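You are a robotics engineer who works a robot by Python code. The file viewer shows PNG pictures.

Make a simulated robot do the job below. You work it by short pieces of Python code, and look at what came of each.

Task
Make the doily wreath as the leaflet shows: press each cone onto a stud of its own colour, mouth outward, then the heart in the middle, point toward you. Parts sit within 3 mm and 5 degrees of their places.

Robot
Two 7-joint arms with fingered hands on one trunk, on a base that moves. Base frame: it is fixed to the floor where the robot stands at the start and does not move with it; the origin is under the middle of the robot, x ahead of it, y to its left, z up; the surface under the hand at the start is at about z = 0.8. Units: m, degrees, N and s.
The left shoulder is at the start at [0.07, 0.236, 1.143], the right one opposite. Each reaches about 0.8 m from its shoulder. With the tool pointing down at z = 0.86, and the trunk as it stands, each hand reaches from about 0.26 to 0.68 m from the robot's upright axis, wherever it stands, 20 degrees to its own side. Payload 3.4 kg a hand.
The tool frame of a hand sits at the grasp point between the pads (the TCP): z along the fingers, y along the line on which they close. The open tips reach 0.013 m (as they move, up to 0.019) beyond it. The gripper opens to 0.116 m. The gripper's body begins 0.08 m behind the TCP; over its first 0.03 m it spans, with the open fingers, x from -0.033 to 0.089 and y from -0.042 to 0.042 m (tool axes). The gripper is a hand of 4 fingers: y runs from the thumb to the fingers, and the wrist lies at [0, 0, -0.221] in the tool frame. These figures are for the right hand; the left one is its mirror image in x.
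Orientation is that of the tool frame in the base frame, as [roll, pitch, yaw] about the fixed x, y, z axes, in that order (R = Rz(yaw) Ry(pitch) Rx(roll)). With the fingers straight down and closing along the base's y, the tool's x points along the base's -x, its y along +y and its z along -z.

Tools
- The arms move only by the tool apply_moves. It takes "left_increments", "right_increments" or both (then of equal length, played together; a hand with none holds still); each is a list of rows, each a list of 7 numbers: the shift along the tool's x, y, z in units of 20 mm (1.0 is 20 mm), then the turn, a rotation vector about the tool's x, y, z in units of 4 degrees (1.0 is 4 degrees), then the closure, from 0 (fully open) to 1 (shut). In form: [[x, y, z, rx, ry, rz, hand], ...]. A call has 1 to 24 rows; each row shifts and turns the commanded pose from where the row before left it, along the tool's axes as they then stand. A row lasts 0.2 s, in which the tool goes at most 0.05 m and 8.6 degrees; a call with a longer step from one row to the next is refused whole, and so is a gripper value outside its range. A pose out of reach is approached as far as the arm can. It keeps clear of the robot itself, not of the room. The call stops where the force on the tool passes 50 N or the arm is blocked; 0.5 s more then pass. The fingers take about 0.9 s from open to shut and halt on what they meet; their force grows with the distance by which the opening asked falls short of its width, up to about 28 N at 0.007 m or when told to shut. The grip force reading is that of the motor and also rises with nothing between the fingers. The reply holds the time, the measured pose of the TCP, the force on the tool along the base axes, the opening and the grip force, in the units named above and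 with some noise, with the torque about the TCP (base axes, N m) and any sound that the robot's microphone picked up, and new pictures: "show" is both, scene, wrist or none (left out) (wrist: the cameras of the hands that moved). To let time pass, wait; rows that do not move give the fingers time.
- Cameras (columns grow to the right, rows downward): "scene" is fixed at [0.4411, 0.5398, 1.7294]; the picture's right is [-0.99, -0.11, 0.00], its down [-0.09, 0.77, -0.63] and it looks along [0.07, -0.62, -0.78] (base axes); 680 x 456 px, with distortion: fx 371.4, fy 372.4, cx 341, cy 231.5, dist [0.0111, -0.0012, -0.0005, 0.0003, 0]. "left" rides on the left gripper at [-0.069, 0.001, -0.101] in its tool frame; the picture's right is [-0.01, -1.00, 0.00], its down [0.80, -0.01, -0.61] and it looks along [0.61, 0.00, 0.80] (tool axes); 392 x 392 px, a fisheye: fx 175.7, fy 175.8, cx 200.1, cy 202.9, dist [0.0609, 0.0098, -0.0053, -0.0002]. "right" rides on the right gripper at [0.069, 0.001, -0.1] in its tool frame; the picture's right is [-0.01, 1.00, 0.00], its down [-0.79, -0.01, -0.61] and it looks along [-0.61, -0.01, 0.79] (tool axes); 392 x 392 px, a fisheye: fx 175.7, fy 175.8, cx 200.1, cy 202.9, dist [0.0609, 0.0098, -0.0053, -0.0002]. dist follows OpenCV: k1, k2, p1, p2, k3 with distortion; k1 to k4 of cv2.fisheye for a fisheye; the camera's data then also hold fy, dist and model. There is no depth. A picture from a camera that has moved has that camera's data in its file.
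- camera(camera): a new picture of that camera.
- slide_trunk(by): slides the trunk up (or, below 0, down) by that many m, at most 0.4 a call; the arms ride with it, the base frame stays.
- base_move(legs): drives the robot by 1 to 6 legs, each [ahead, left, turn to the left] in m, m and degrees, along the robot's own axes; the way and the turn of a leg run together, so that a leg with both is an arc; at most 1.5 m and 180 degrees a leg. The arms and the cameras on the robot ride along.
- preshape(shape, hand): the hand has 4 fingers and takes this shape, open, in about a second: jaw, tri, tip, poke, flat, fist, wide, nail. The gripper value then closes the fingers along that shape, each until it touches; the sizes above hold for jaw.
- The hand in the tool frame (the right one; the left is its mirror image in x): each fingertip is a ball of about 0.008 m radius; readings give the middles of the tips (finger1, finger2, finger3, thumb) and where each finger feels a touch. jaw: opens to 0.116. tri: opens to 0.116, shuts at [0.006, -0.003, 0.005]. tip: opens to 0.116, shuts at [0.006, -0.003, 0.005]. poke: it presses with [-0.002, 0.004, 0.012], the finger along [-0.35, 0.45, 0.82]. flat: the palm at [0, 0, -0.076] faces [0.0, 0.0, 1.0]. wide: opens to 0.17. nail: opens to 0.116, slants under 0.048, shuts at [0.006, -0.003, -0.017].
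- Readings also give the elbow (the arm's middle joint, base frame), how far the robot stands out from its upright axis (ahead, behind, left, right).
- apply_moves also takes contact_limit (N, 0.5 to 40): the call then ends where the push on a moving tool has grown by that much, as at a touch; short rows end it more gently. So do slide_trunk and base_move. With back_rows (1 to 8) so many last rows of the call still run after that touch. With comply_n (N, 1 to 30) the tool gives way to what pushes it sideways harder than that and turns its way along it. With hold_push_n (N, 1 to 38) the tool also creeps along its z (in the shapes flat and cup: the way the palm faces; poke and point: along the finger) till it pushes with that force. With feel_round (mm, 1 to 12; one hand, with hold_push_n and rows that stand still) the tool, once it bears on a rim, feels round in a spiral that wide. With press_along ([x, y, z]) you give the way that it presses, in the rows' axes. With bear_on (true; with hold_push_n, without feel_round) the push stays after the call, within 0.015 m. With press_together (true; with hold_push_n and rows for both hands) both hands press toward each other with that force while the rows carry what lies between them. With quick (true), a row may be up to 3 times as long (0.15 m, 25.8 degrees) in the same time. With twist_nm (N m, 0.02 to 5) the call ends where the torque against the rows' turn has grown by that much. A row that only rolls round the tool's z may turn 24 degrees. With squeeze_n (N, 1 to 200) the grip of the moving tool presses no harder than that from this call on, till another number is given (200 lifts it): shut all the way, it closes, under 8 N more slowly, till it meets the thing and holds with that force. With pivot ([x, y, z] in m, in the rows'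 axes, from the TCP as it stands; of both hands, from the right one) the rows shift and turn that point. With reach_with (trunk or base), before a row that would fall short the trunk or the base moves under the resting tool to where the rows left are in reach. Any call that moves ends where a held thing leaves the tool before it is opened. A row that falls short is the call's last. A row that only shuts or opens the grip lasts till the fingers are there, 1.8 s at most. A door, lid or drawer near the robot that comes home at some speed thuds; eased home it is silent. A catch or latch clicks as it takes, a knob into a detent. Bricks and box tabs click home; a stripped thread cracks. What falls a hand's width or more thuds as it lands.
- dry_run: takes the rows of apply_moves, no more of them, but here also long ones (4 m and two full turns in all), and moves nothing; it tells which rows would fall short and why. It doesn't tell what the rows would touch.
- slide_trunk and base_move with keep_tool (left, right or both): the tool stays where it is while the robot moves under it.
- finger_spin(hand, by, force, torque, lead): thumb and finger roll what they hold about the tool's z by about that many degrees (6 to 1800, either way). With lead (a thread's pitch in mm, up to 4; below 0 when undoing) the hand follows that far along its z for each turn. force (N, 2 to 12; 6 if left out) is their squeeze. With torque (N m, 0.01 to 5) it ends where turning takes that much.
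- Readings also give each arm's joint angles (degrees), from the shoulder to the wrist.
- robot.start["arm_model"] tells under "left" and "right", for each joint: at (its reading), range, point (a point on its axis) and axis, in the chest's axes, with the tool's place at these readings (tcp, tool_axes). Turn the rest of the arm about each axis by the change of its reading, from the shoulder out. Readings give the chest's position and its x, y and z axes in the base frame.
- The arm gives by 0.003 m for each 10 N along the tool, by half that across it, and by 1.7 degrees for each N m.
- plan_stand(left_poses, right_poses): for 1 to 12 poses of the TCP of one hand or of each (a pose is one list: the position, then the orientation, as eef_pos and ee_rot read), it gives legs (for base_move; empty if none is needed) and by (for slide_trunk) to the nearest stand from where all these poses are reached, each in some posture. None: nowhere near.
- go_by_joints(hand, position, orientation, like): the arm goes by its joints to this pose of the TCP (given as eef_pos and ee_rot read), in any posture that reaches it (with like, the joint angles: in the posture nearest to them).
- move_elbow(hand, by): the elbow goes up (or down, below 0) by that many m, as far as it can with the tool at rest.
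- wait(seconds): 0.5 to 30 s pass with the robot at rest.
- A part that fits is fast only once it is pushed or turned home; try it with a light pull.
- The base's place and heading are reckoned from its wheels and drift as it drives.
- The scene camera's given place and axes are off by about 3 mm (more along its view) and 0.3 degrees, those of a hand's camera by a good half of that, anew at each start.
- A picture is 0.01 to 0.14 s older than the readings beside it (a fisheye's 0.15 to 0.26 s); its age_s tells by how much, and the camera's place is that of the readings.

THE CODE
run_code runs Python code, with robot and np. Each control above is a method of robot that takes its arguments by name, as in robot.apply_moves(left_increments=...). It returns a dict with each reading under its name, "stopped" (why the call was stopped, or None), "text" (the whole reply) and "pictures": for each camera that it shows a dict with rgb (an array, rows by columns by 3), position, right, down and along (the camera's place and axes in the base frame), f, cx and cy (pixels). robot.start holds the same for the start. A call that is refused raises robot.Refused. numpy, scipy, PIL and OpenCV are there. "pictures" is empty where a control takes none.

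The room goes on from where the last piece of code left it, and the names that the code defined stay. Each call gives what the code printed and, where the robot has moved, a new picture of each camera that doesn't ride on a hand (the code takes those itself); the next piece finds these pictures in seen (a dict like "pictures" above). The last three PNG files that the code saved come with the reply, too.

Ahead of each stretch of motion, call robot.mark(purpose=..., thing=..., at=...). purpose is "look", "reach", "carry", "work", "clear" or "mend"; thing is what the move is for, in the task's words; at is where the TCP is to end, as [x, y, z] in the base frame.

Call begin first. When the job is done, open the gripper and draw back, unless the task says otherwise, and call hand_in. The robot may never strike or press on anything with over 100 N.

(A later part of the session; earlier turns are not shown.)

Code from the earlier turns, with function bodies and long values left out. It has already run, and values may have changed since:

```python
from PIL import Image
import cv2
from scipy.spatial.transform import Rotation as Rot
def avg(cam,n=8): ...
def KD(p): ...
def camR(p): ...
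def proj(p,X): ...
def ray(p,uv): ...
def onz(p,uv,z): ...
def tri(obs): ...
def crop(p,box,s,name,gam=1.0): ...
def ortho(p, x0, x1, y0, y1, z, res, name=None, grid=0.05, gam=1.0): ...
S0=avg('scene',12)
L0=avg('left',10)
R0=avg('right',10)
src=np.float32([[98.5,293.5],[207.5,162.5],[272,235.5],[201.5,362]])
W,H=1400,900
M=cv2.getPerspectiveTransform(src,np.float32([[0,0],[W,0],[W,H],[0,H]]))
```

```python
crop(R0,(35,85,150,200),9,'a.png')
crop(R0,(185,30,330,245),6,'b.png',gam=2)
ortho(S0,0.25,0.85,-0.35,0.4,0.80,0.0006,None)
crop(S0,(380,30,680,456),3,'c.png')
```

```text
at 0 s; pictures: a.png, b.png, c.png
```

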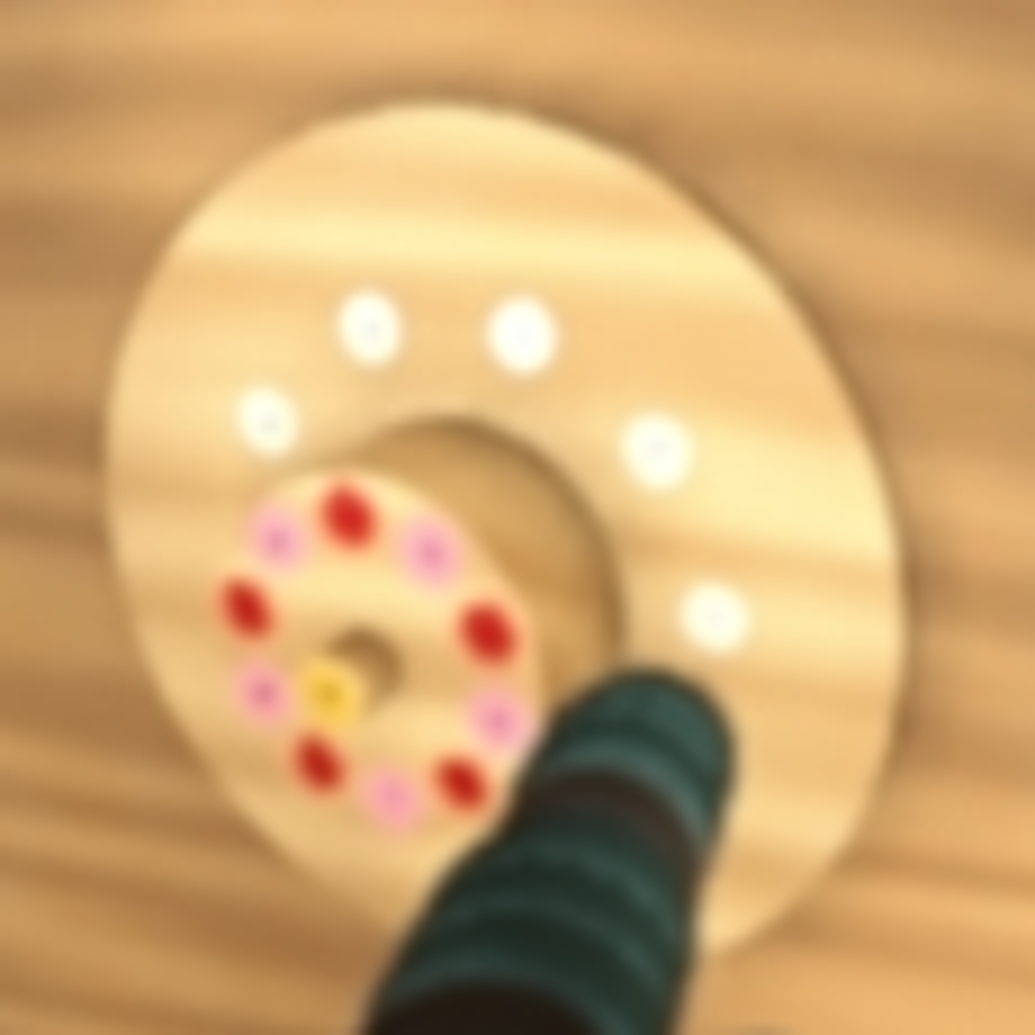

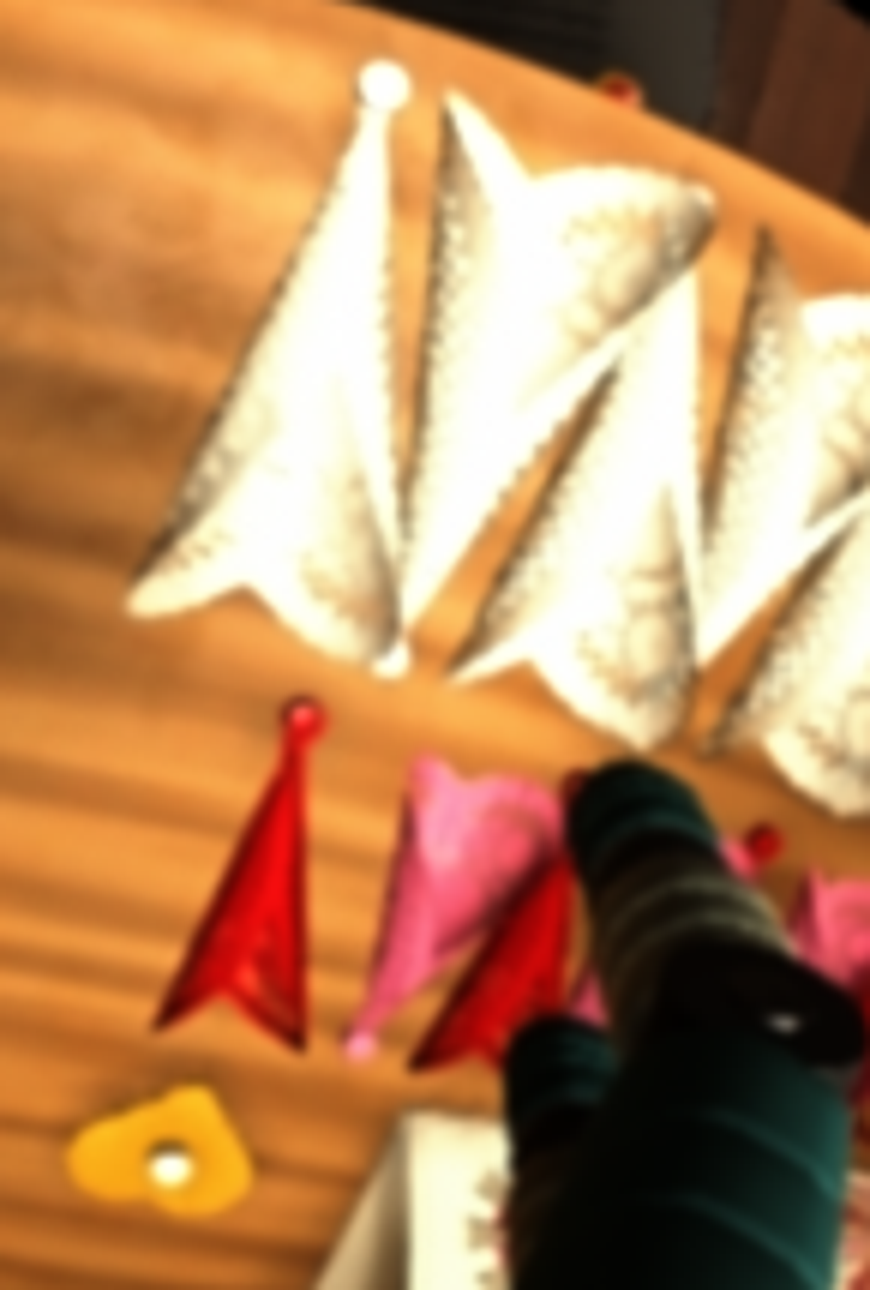

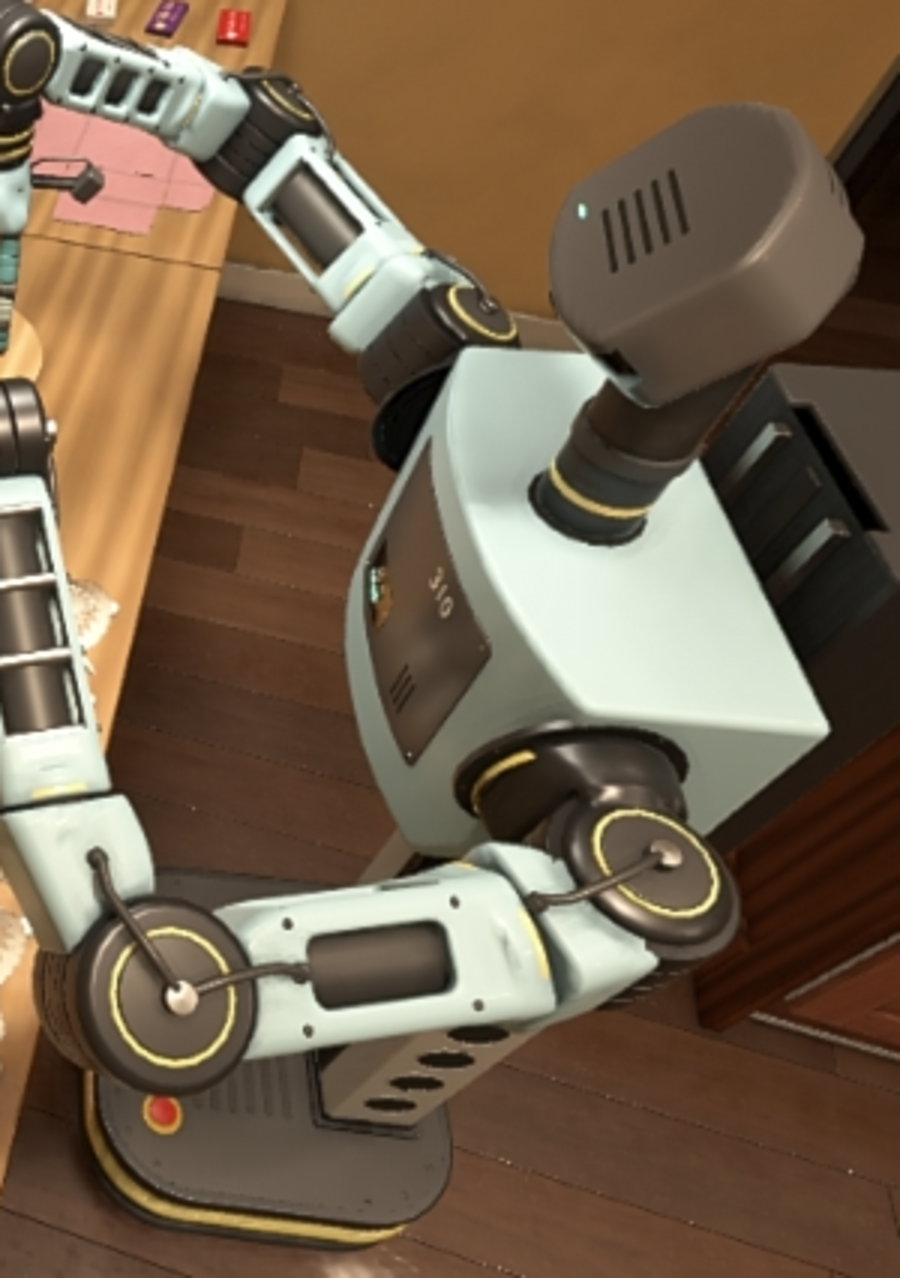

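```python
from scipy.optimize import least_squares
def cpx(box,s,x,y): return (box[0]+(x+0.5)/s-0.5, box[1]+(y+0.5)/s-0.5)
bR=(35,85);bS=(310,105)
# studs: angle index k: upper at a0+36k (k even red), lower at a0+18+36k
def stud(par,kind,k):
    cx,cy,a0,R1,z1,R2,z2,z3=par
    if kind=='w': a=np.radians(a0+18+36*k); return np.array([cx+R1*np.cos(a),cy+R1*np.sin(a),z1])
    if kind=='u': a=np.radians(a0+36*k); return np.array([cx+R2*np.cos(a),cy+R2*np.sin(a),z2])
    return np.array([cx,cy,z3])
oR=[('w',1,268,421),('w',0,370,328),('w',-1,522,335),('w',-2,657,451),('w',-3,715,617),
    ('u',0,348,516),('u',1,277,540),('u',2,246,607),('u',3,264,692),('u',4,319,766),('u',5,393,797),('u',6,461,783),('u',7,498,720),('u',8,488,633),('u',9,431,553),('c',0,329,694)]
oS=[('u',8,487,372),('u',7,420,357),('u',6,379,323),('u',5,380,277),('u',4,417,245),('c',0,487,260),('w',-2,657,496),('w',-4,417,547),('w',-5,308,496),('w',-6,269,414),('w',-7,311,336)]
def res(par):
    r=[]
    for k,i,x,y in oR: r+=list(proj(R0,stud(par,k,i))[0]-cpx(bR,9,x,y))
    for k,i,x,y in oS: r+=list(proj(S0,stud(par,k,i))[0]-cpx(bS,10,x,y))
    return np.array(r)
s=least_squares(res,[0.508,-0.625,168.5,0.082,0.81,0.042,0.86,0.877]);print(s.x.round(4),np.round(s.fun,1))
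WB=s.x.copy()
# cone features: leftmost white cones in scene and left cameras
bs=(205,300);bl=(50,0)
def T(a,b): 
    X,e=tri([(S0,cpx(bs,7,*a)),(L0,cpx(bl,4,*b))]);return X.round(4),e
print('cap w10',T((578,579),(163,197)))
print('cap w8',T((712,250),(400,207)))
print('notch w10',T((1112,780),(155,557)))
print('apex w10',T((862,640),(108,412)))
print('notch w9',T((688,428),(278,230)))
print('apex w9',T((920,458),(220,425)))
print('notch w8',T((1212,420),(362,573)))
print('apex w8',T((970,290),(345,428)))
print('notch w7',T((808,128),(524,255)))
print('apex w7',T((1025,128),(480,440)))
print('red cap',T((557,381),(288,129)),T((671,118),(513,147)))
print('pink notch',T((458,515),(195,115)),T((585,243),(410,112)))
print('table corner',tri([(S0,(376,446)),(L0,(217/3,455/3))]))
for z in (0.1,0.2): print('base',z,onz(S0,[(380+90/3,30+1080/3),(380+140/3,30+1200/3),(380+400/3,30+1225/3),(380+450/3,30+1150/3),(380+160/3,30+875/3)],z).round(3))
print('chest',[onz(S0,[(380+348/3,30+630/3),(380+410/3,30+860/3)],z).round(3) for z in (0.9,1.0,1.1)])
```

```text
[ 5.088000e-01 -6.269000e-01  1.747793e+02  7.950000e-02  7.961000e-01
  4.220000e-02  8.607000e-01  8.796000e-01] [ 2.2  2.4  0.3  1.3 -1.  -0.7 -0.9 -3.3  0.3 -4.6 -1.6  0.4 -0.9  1.3
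  0.   2.1  0.8  2.1  1.4  1.2  1.6  0.6  1.2 -0.5  0.3 -1.1 -0.9 -1.5
 -1.8 -0.9  0.2  0.3  2.   0.   1.8  0.6  1.1  0.8  0.2  1.1 -0.2  0.7
  0.6  0.  -8.1  6.6 -8.2 -1.8 -2.5 -4.3  4.  -3.8  8.8 -1.2]
cap w10 (array([0.6011, 0.2806, 0.8147]), [array([-0.35, -0.1 ]), array([0.05, 0.43])])
cap w8 (array([0.575 , 0.161 , 0.8167]), [array([-0.05, -0.01]), array([0.  , 0.07])])
notch w10 (array([0.415 , 0.3228, 0.8158]), [array([-0.01,  0.  ]), array([0.  , 0.01])])
apex w10 (array([0.4997, 0.301 , 0.8577]), [array([-0.46, -0.02]), array([0.16, 0.52])])
notch w9 (array([0.5736, 0.2237, 0.8086]), [array([-0.19, -0.04]), array([0.03, 0.25])])
apex w9 (array([0.4862, 0.2417, 0.8584]), [array([ 0.48, -0.01]), array([-0.18, -0.59])])
notch w8 (array([0.3905, 0.2001, 0.8077]), [array([-0.87,  0.26]), array([0.4 , 0.94])])
apex w8 (array([0.477 , 0.1819, 0.8574]), [array([ 0.12, -0.01]), array([-0.04, -0.16])])
notch w7 (array([0.5487, 0.1061, 0.8103]), [array([-0.32, -0.05]), array([0.02, 0.46])])
apex w7 (array([0.466 , 0.1212, 0.8603]), [array([-0.75,  0.12]), array([0.3 , 1.08])])
red cap (array([0.622 , 0.2139, 0.8123]), [array([0.06, 0.02]), array([-0.  , -0.09])]) (array([0.5998, 0.11  , 0.8142]), [array([0.05, 0.02]), array([ 0.01, -0.08])])
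pink notch (array([0.6443, 0.2632, 0.8082]), [array([1.11, 0.43]), array([-0.05, -1.44])]) (array([0.6241, 0.1582, 0.8029]), [array([0.16, 0.06]), array([ 0.02, -0.23])])
table corner (array([0.38391817, 0.38774382, 0.80682575]), [array([-0.78,  0.14]), array([0.29, 0.62])])
base 0.1 [[ 0.207  0.05   0.1  ]
 [ 0.142  0.192  0.1  ]
 [-0.19   0.182  0.1  ]
 [-0.272  0.083  0.1  ]
 [ 0.098 -0.271  0.1  ]]
base 0.2 [[ 0.221  0.08   0.2  ]
 [ 0.161  0.214  0.2  ]
 [-0.151  0.204  0.2  ]
 [-0.228  0.111  0.2  ]
 [ 0.119 -0.222  0.2  ]]
chest [array([[ 0.082, -0.142,  0.9  ],
       [ 0.066,  0.09 ,  0.9  ]]), array([[ 0.125, -0.06 ,  1.   ],
       [ 0.111,  0.145,  1.   ]]), array([[0.169, 0.022, 1.1  ],
       [0.157, 0.199, 1.1  ]])]
at 0 s; pictures: none, as the robot has not moved
```

```python
oS=[('u',8,487,372),('u',7,420,357),('u',6,379,323),('u',5,380,277),('u',4,417,245),('c',0,487,260),('w',-1,657,496),('w',-3,417,547),('w',-4,308,496),('w',-5,269,414),('w',-6,311,336)]
s=least_squares(res,[0.508,-0.625,168.5,0.082,0.81,0.042,0.86,0.877]);print(s.x.round(4),np.round(s.fun,1))
WB=s.x.copy()
AM=robot.start['arm_model']
def fk(h,q,full=False):
    m=AM[h]; R=np.eye(3); t=np.zeros(3); pts=[]
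    for i in range(7):
        a=np.array(m['axis'][i]);a=a/np.linalg.norm(a);p=np.array(m['point'][i])
        pts.append(R@p+t)
        Ri=Rot.from_rotvec(a*np.radians(q[i]-m['at'][i])).as_matrix()
        t=R@(p-Ri@p)+t; R=R@Ri
    P=R@np.array(m['tcp'])+t; RR=R@np.array(m['tool_axes']).T
    return (P,RR,np.array(pts)) if full else (P,RR)
for h in ('left','right'):
    print(fk(h,[0]*7,True))
```

```text
[ 5.097000e-01 -6.303000e-01  1.678654e+02  8.350000e-02  8.040000e-01
  4.280000e-02  8.569000e-01  8.765000e-01] [-0.3  0.1 -0.2 -0.  -0.1  0.2 -0.   0.3 -0.2  0.5 -0.   0.2  0.  -0.
 -0.   0.1 -0.2  0.2 -0.2 -0.1 -0.1  0.3  0.   0.3  0.1  0.5 -0.   0.2
 -0.2  0.2  0.   0.2  0.4  0.4  0.3  0.5  0.3  0.3  0.2  0.6  0.6  0.4
  0.4  0.2  0.6  0.5  0.2  0.4  0.2  0.2  0.2  0.2  0.2  0.2]
(array([ 0.06915248,  0.2364384 , -0.7983556 ]), array([[ 1.32790531e-04,  9.99996348e-01,  2.87867896e-03],
       [ 1.00001059e+00, -1.25380157e-04, -9.41254561e-04],
       [-9.40875724e-04,  2.87876643e-03, -1.00000696e+00]]), array([[ 6.68000000e-02,  1.70300000e-01,  1.00000000e-04],
       [ 6.68601726e-02,  2.37199944e-01,  3.76677475e-05],
       [ 6.70682453e-02,  2.37110327e-01, -8.19381743e-02],
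       [ 9.62691490e-02,  2.36931663e-01, -2.73321860e-01],
       [ 6.78993994e-02,  2.36805968e-01, -3.70556996e-01],
       [ 6.85080213e-02,  2.36620301e-01, -5.76954270e-01],
       [ 6.87070578e-02,  2.36512944e-01, -6.31954624e-01]]))
(array([ 0.06923735, -0.23568465, -0.79805224]), array([[-2.31359891e-04,  9.99996411e-01,  2.85233184e-03],
       [ 1.00001027e+00,  2.38128988e-04, -7.61229543e-04],
       [-7.61792153e-04,  2.85166116e-03, -1.00000672e+00]]), array([[ 6.68000000e-02, -1.68100000e-01,  4.00000000e-04],
       [ 6.68372750e-02, -2.35000048e-01,  4.46288302e-04],
       [ 6.70670151e-02, -2.35183741e-01, -8.16053630e-02],
       [ 9.63241450e-02, -2.35403369e-01, -2.72950763e-01],
       [ 6.79016854e-02, -2.35413109e-01, -3.70188480e-01],
       [ 6.85683652e-02, -2.35597186e-01, -5.76550908e-01],
       [ 6.87959629e-02, -2.35623797e-01, -6.31551249e-01]]))
at 0 s; pictures: none, as the robot has not moved
```

```python
print(onz(L0,[(100/3,400/3),(130/3,490/3),(95/3,250/3),(160/3,515/3),(240/3,530/3)],0).round(2))
robot.mark(purpose='reach',thing='white cone',at=[0.285,-0.225,0.815])
r=robot.preshape(shape='tip',hand='right')
print(r['text'])
p=avg('right',4); crop(p,(0,0,392,392),3,'a.png',gam=0.7)
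p=avg('scene',6); crop(p,(335,60,425,165),10,'b.png')
```

```text
[[ 0.33  1.46  0.  ]
 [ 0.04  1.48  0.  ]
 [ 0.72  1.33  0.  ]
 [-0.05  1.39  0.  ]
 [-0.12  1.1   0.  ]]
time: 0.9
left_eef_pos: [0.4395, 0.0676, 1.0738]
left_ee_rot: [179.8, -0.2, 179.9]
left_contact_force: [-1.2, -1.0, 0.2]
left_ft_torque: [0.01, 0.02, 0.03]
left_finger_gap: 0.1159
left_grip_force: 0.0
left_shape: jaw
left_fingertips: [[-0.019, 0.0664, 0.0056], [0.0187, 0.0658, 0.0046], [0.0196, -0.0664, 0.0048], [-0.0192, -0.066, 0.0049]]
left_joint angles: [92.0, 23.8, -65.3, 95.7, -85.4, 115.2, -16.8]
left_elbow: [0.3306, 0.3239, 1.1622]
right_eef_pos: [0.4472, -0.3238, 1.1127]
right_ee_rot: [179.9, -0.2, -180.0]
right_contact_force: [0.4, 0.1, -0.1]
right_ft_torque: [-0.03, -0.02, -0.04]
right_finger_gap: 0.1159
right_grip_force: 0.1
right_shape: tip
right_fingertips: [[0.019, 0.0661, 0.005], [-0.0191, 0.066, 0.0058], [-0.0187, -0.0662, 0.0056], [0.0193, -0.0657, 0.0049]]
right_joint angles: [110.5, 62.4, -81.3, 95.9, 103.3, -115.3, -52.7]
right_elbow: [0.2098, -0.4629, 1.2025]
trunk travel left (down, up): [-0.65, 0.29]
robot x, y, heading: [0.0007, -0.0018, -0.2]
stands out: [0.535, 0.263, 0.393, 0.533]
chest position: [0.0042, -0.0014, 1.1436]
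chest axes: [[1.0, 0.0, -0.0028], [0.0, 1.0, 0.0009], [0.0028, -0.0009, 1.0]]
at 1 s; pictures: scene, a.png, b.png
```

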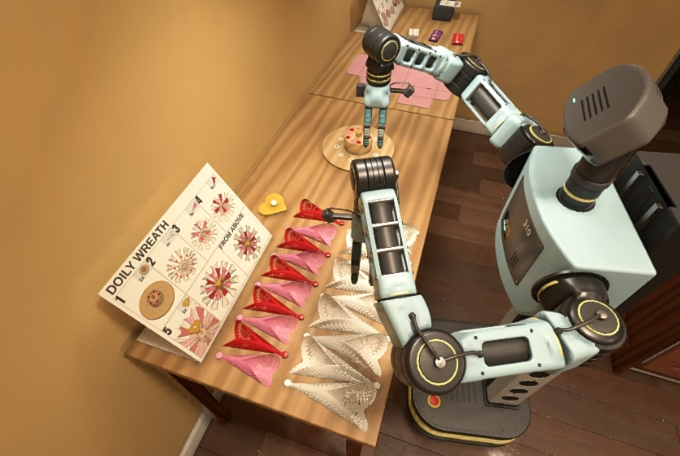

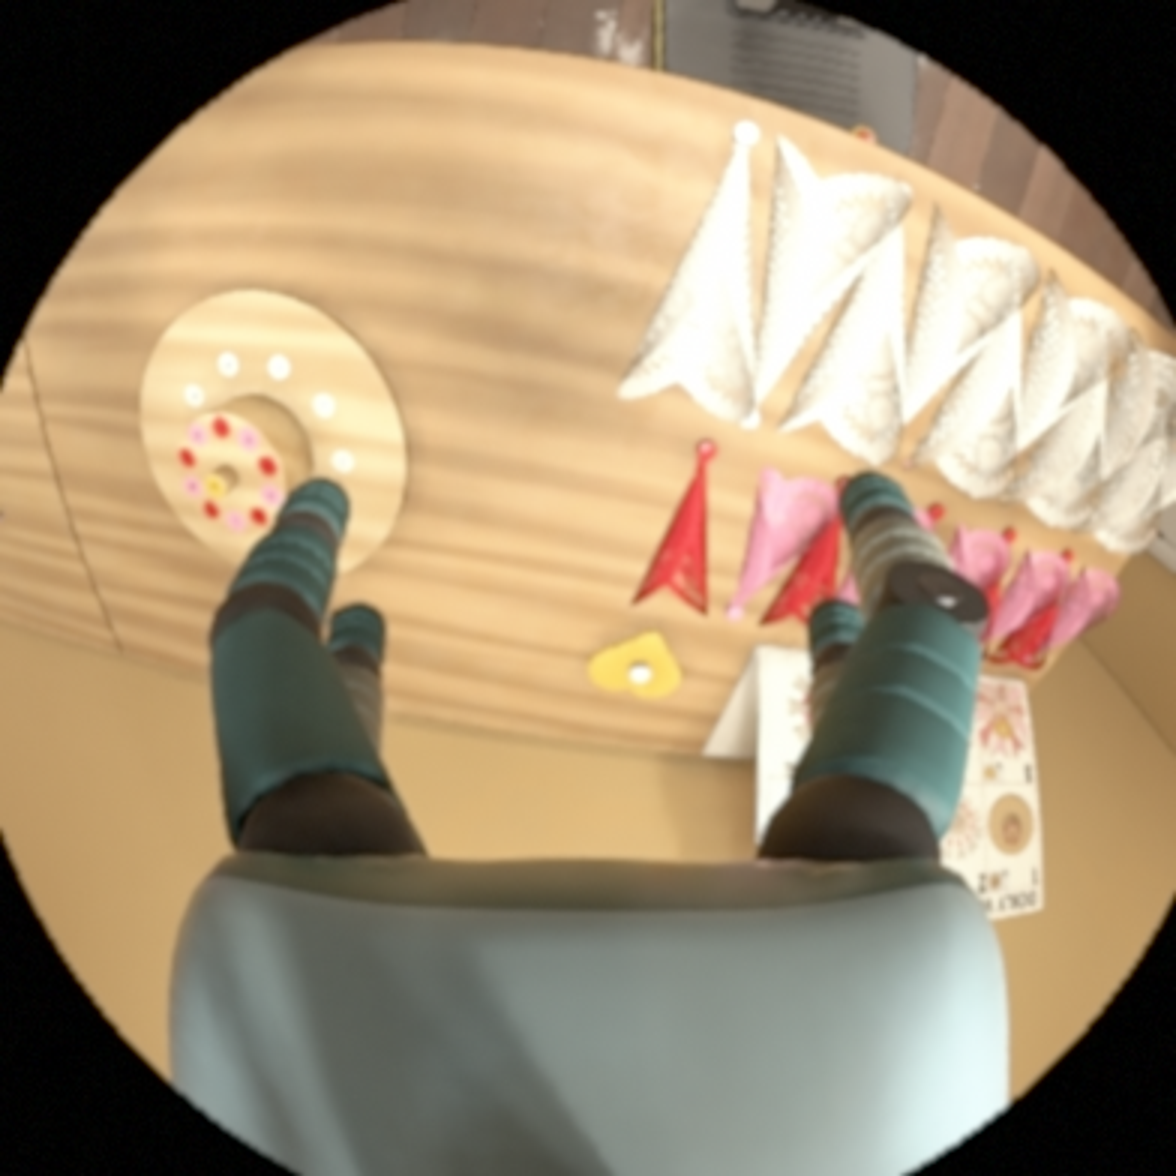

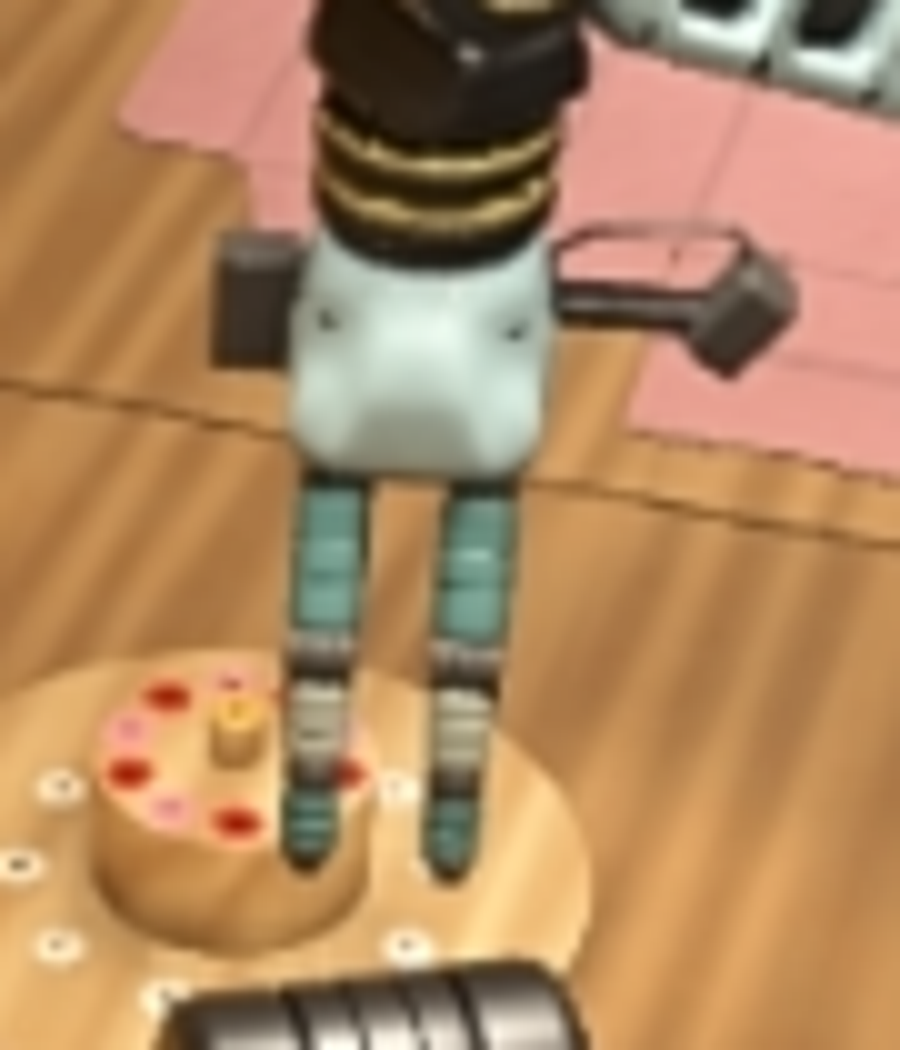

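```python
from scipy.interpolate import CubicSpline, PchipInterpolator
ST={'r':r}
def upd(r): ST['r']=r; return r
def cur(h='right',r=None):
    r=r or ST['r']
    return np.array(r[h+'_eef_pos'],float),Rot.from_euler('xyz',r[h+'_ee_rot'],degrees=True).as_matrix()
def Rz(a): return Rot.from_euler('z',a,degrees=True).as_matrix()
def Ry(a): return Rot.from_euler('y',a,degrees=True).as_matrix()
def Rx(a): return Rot.from_euler('x',a,degrees=True).as_matrix()
DOWN=np.diag([1.,-1,-1])
def ori(phi,ty=0,tx=0): return Rz(phi)@DOWN@Ry(ty)@Rx(tx)
def angs(R):
    a=Rot.from_matrix(R@DOWN).as_euler('ZYX',degrees=True)   # R=Rz(phi) Ry(-ty) Rx(tx) DOWN
    return np.array([a[0],-a[1],a[2]])
def wrap(a): return (a+180)%360-180
def to_rows(p0,R0,poses,grips):
    rows=[];p,R=p0,R0
    for (q,Q),g in zip(poses,grips):
        d=R.T@(q-p)/0.02; w=np.degrees(Rot.from_matrix(R.T@Q).as_rotvec())/4
        rows.append([float(x) for x in (*d,*w,g)]); p,R=q,Q
    return rows
def ease(n,ramp=0.3):
    t=np.linspace(0,1,401); v=np.minimum(1,np.minimum(t,1-t)/ramp); v=0.25+0.75*np.sin(v*np.pi/2)
    s=np.r_[0,np.cumsum((v[1:]+v[:-1])/2)]; s/=s[-1]
    return np.interp(np.arange(1,n+1)/n,t,s)
GR={'right':0.0,'left':0.0}
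def path(h,wps,n=None,vmax=0.042,wmax=8.0,start=None,g0=None):
    # wps: list of (pos,[phi,ty,tx],grip); phi is absolute and unwrapped against phi0 given by cur angles nearest to first wp
    p0,R0=start if start is not None else cur(h)
    a0=angs(R0); g0=GR[h] if g0 is None else g0
    W=[np.r_[p0,a0,g0]]
    for w in wps:
        a=np.array(w[1],float); a[0]=W[-1][3]+(w[3] if len(w)>3 else wrap(a[0]-W[-1][3]))
        W.append(np.r_[w[0],a,w[2]])
    W=np.array(W); dd=np.diff(W,axis=0)
    seg=np.maximum(np.maximum(np.linalg.norm(dd[:,:3],axis=1)/vmax,np.linalg.norm(dd[:,3:6],axis=1)/wmax),1e-3)
    f=PchipInterpolator(np.r_[0,np.cumsum(seg)],W) if len(W)>2 else (lambda t:W[0]+np.outer(np.atleast_1d(t)/seg[0],dd[0]))
    tt=np.linspace(0,seg.sum(),300); X=f(tt); dX=np.diff(X,axis=0)
    c=np.r_[0,np.cumsum(np.maximum(np.maximum(np.linalg.norm(dX[:,:3],axis=1)/vmax,np.linalg.norm(dX[:,3:6],axis=1)/wmax),1e-6))]
    if n is None:
        n=max(1,int(np.ceil(c[-1])))
        while np.diff(np.r_[0,ease(n)]).max()*c[-1]>1.03: n+=1
    Y=f(np.interp(ease(n)*c[-1],c,tt))
    poses=[(y[:3],ori(*y[3:6])) for y in Y]
    return to_rows(p0,R0,poses,np.clip(Y[:,6],0,1)),poses
def brief(r,h='right'):
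    print('t',r['time'],'stopped',r['stopped'],'pos',r[h+'_eef_pos'],'ang',angs(cur(h,r)[1]).round(1),'F',r[h+'_contact_force'],'T',r[h+'_ft_torque'],'gap',r[h+'_finger_gap'],'gf',r[h+'_grip_force'])
    print('   tips',r[h+'_fingertips'],'q',r[h+'_joint angles'],'base',r['robot x, y, heading'])
    known=('time','left_','right_eef','right_ee','right_contact','right_ft','right_finger_gap','right_grip','right_shape','right_fingertips','right_joint','right_elbow','trunk travel','robot x','stands','chest')
    for l in r['text'].split('\n'):
        if l and not l.startswith(known): print('   >>',l)
print(angs(ori(30,10,5)))
rr,_=path('right',[((0.272,-0.228,0.885),(168.2,0,0),0.70)],n=10)
rl,_=path('left',[((0.40,0.28,1.06),(180+20,0,0),0.3),((0.22,0.47,1.03),(180+65,0,0),0.5)],n=14)
rr,_=path('right',[((0.272,-0.228,0.885),(168.2,0,0),0.70)],n=14)
d=robot.dry_run(left_increments=rl,right_increments=rr);print(d['text'])
```

```text
[30. 10.  5.]
right hand would fall short: row 11, 12, 13, 14 (row 11: joint 4 at its end (1 is at the shoulder); short by 0.009 m and 0.0 degrees; the last pose is in reach with the trunk moved by 0.1 m; with reach_with the robot looks for a place from which the rows are in reach)
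left fingertips at the last pose, as now bent (base frame): [[0.166, 0.516, 1.022], [0.15, 0.482, 1.022], [0.27, 0.426, 1.023], [0.286, 0.46, 1.023]]
right fingertips at the last pose, as now bent (base frame): [[0.266, -0.159, 0.88], [0.303, -0.167, 0.88], [0.276, -0.296, 0.88], [0.239, -0.288, 0.88]]
at 1 s; pictures: scene
```

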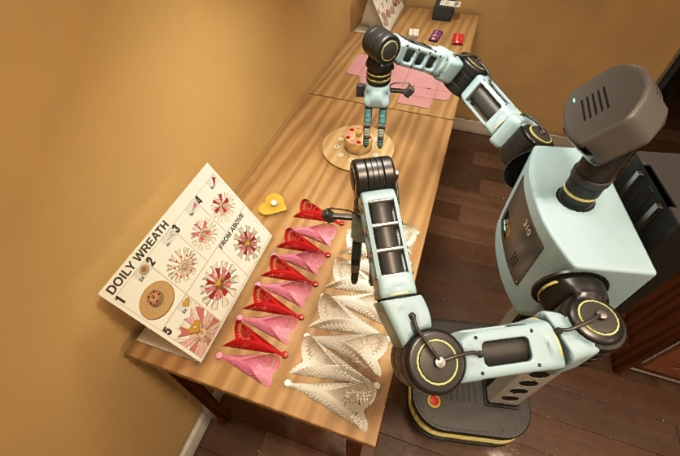

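```python
rr,_=path('right',[((0.312,-0.231,0.885),(168.2,0,0),0.72)],n=12)
rl,_=path('left',[((0.40,0.28,1.06),(180+20,0,0),0.0),((0.22,0.47,1.03),(180+65,0,0),0.0)],n=14)
rr,_=path('right',[((0.312,-0.231,0.885),(168.2,0,0),0.72)],n=14)
d=robot.dry_run(left_increments=rl,right_increments=rr);print(d['text'])
if 'short' not in d['text']:
    robot.mark(purpose='reach',thing='white cone',at=[0.312,-0.231,0.885])
    r=upd(robot.apply_moves(left_increments=rl,right_increments=rr)); GR['right']=0.72
    brief(r)
    H1=avg('right',6); crop(H1,(0,0,392,392),3,'a.png',gam=1.3)
    S1=avg('scene',8); crop(S1,(330,130,470,290),7,'b.png')
```

```text
every row is in reach
left fingertips at the last pose, as now bent (base frame): [[0.166, 0.516, 1.022], [0.15, 0.482, 1.022], [0.27, 0.426, 1.023], [0.286, 0.46, 1.023]]
right fingertips at the last pose, as now bent (base frame): [[0.306, -0.162, 0.88], [0.343, -0.17, 0.88], [0.316, -0.299, 0.881], [0.279, -0.291, 0.88]]
t 4.2 stopped None pos [0.312, -0.2301, 0.8852] ang [ 1.68e+02 -2.00e-01 -1.00e-01] F [0.9, -0.8, 0.6] T [-0.01, 0.0, -0.02] gap 0.0309 gf 0.1
   tips [[0.0193, 0.0223, 0.0043], [-0.0192, 0.022, 0.0042], [-0.0188, -0.0221, 0.004], [0.019, -0.0248, 0.0044]] q [86.9, 76.4, -96.5, 142.1, 81.8, -84.6, -11.9] base [0.0007, -0.0018, -0.2]
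   >> left joints allow a turn about the tool's z of: [150.0, -200.0]
   >> right joints allow a turn about the tool's z of: [180.0, -160.0]
at 4 s; pictures: scene, a.png, b.png
```

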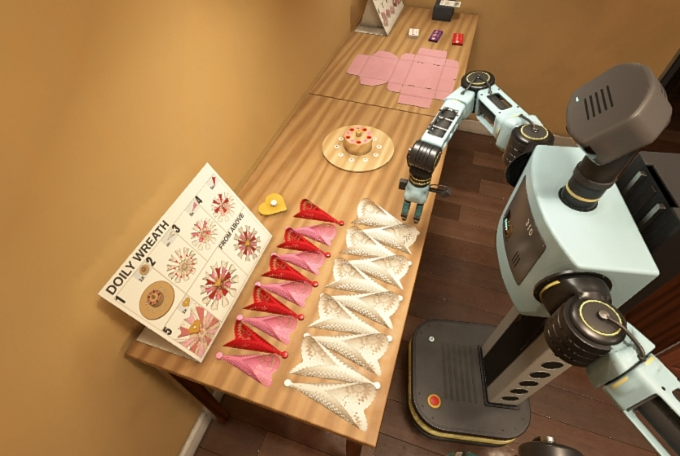

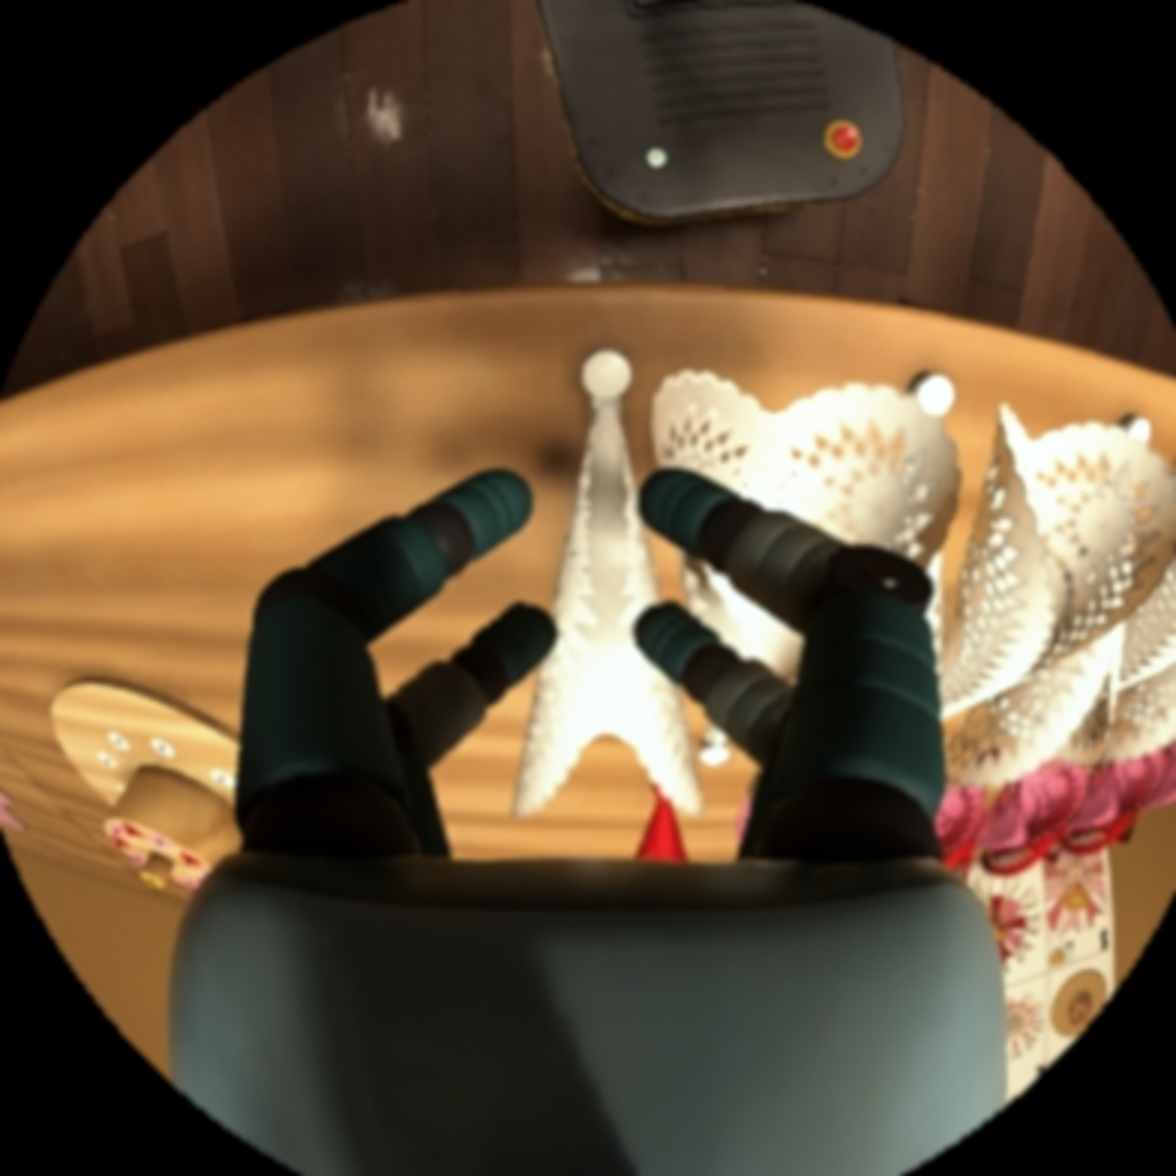

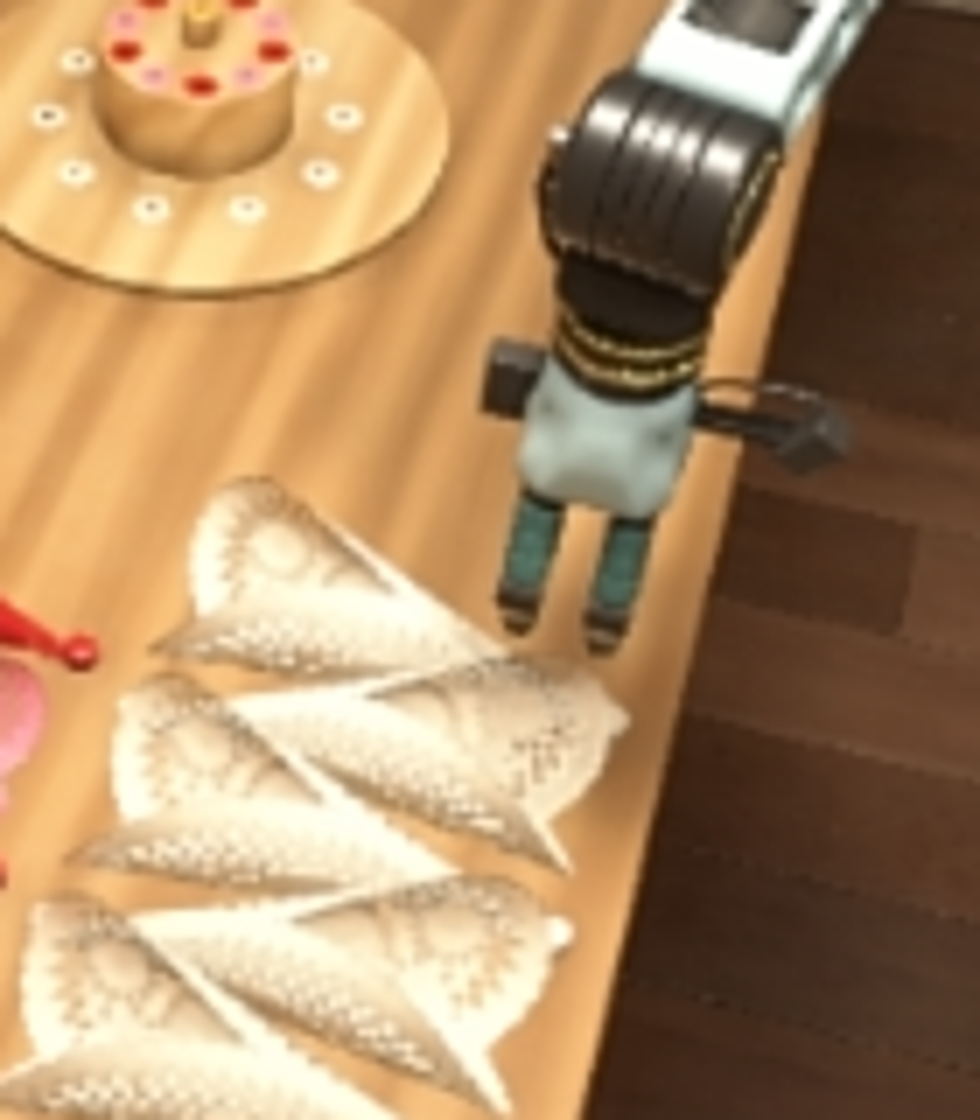

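```python
crop(H1,(160,100,392,290),6,'a.png',gam=1.5)
crop(H1,(60,140,340,300),5,'b.png',gam=0.55)
P1,Rt1=cur()
def to_tool_plane(p,uv,x,P,R):
    d=ray(p,uv)@R; o=R.T@(p['position']-P)
    t=(x-o[0])/d[:,0]; return o+d*t[:,None]
for nm,uv in dict(tip=(500,500),dip=(440,538),pip=(300,610),mcp=(320,830),tipR=(672,500),dipR=(725,532),pipR=(880,590),mcpR=(860,830)).items():
    print(nm,to_tool_plane(H1,(uv[0]/3,uv[1]/3),0.019,P1,Rt1).round(4))
L1=avg('left',4); crop(L1,(0,0,392,392),3,'c.png')
print(tri([(H1,cpx((0,0),3,607,374)),(R0,cpx((185,30),6,384,86))]))
```

```text
tip [[ 0.019  -0.0212  0.0057]]
dip [[ 0.019  -0.0307 -0.0108]]
pip [[ 0.019  -0.0507 -0.0339]]
mcp [[ 0.019  -0.0299 -0.0739]]
tipR [[0.019  0.0166 0.0048]]
dipR [[ 0.019   0.0256 -0.0094]]
pipR [[ 0.019   0.0505 -0.0291]]
mcpR [[ 0.019   0.0292 -0.0738]]
(array([ 0.28437469, -0.2213658 ,  0.79826069]), [array([-0.33, -0.12]), array([0.15, 0.1 ])])
at 4 s; pictures: a.png, b.png, c.png
```

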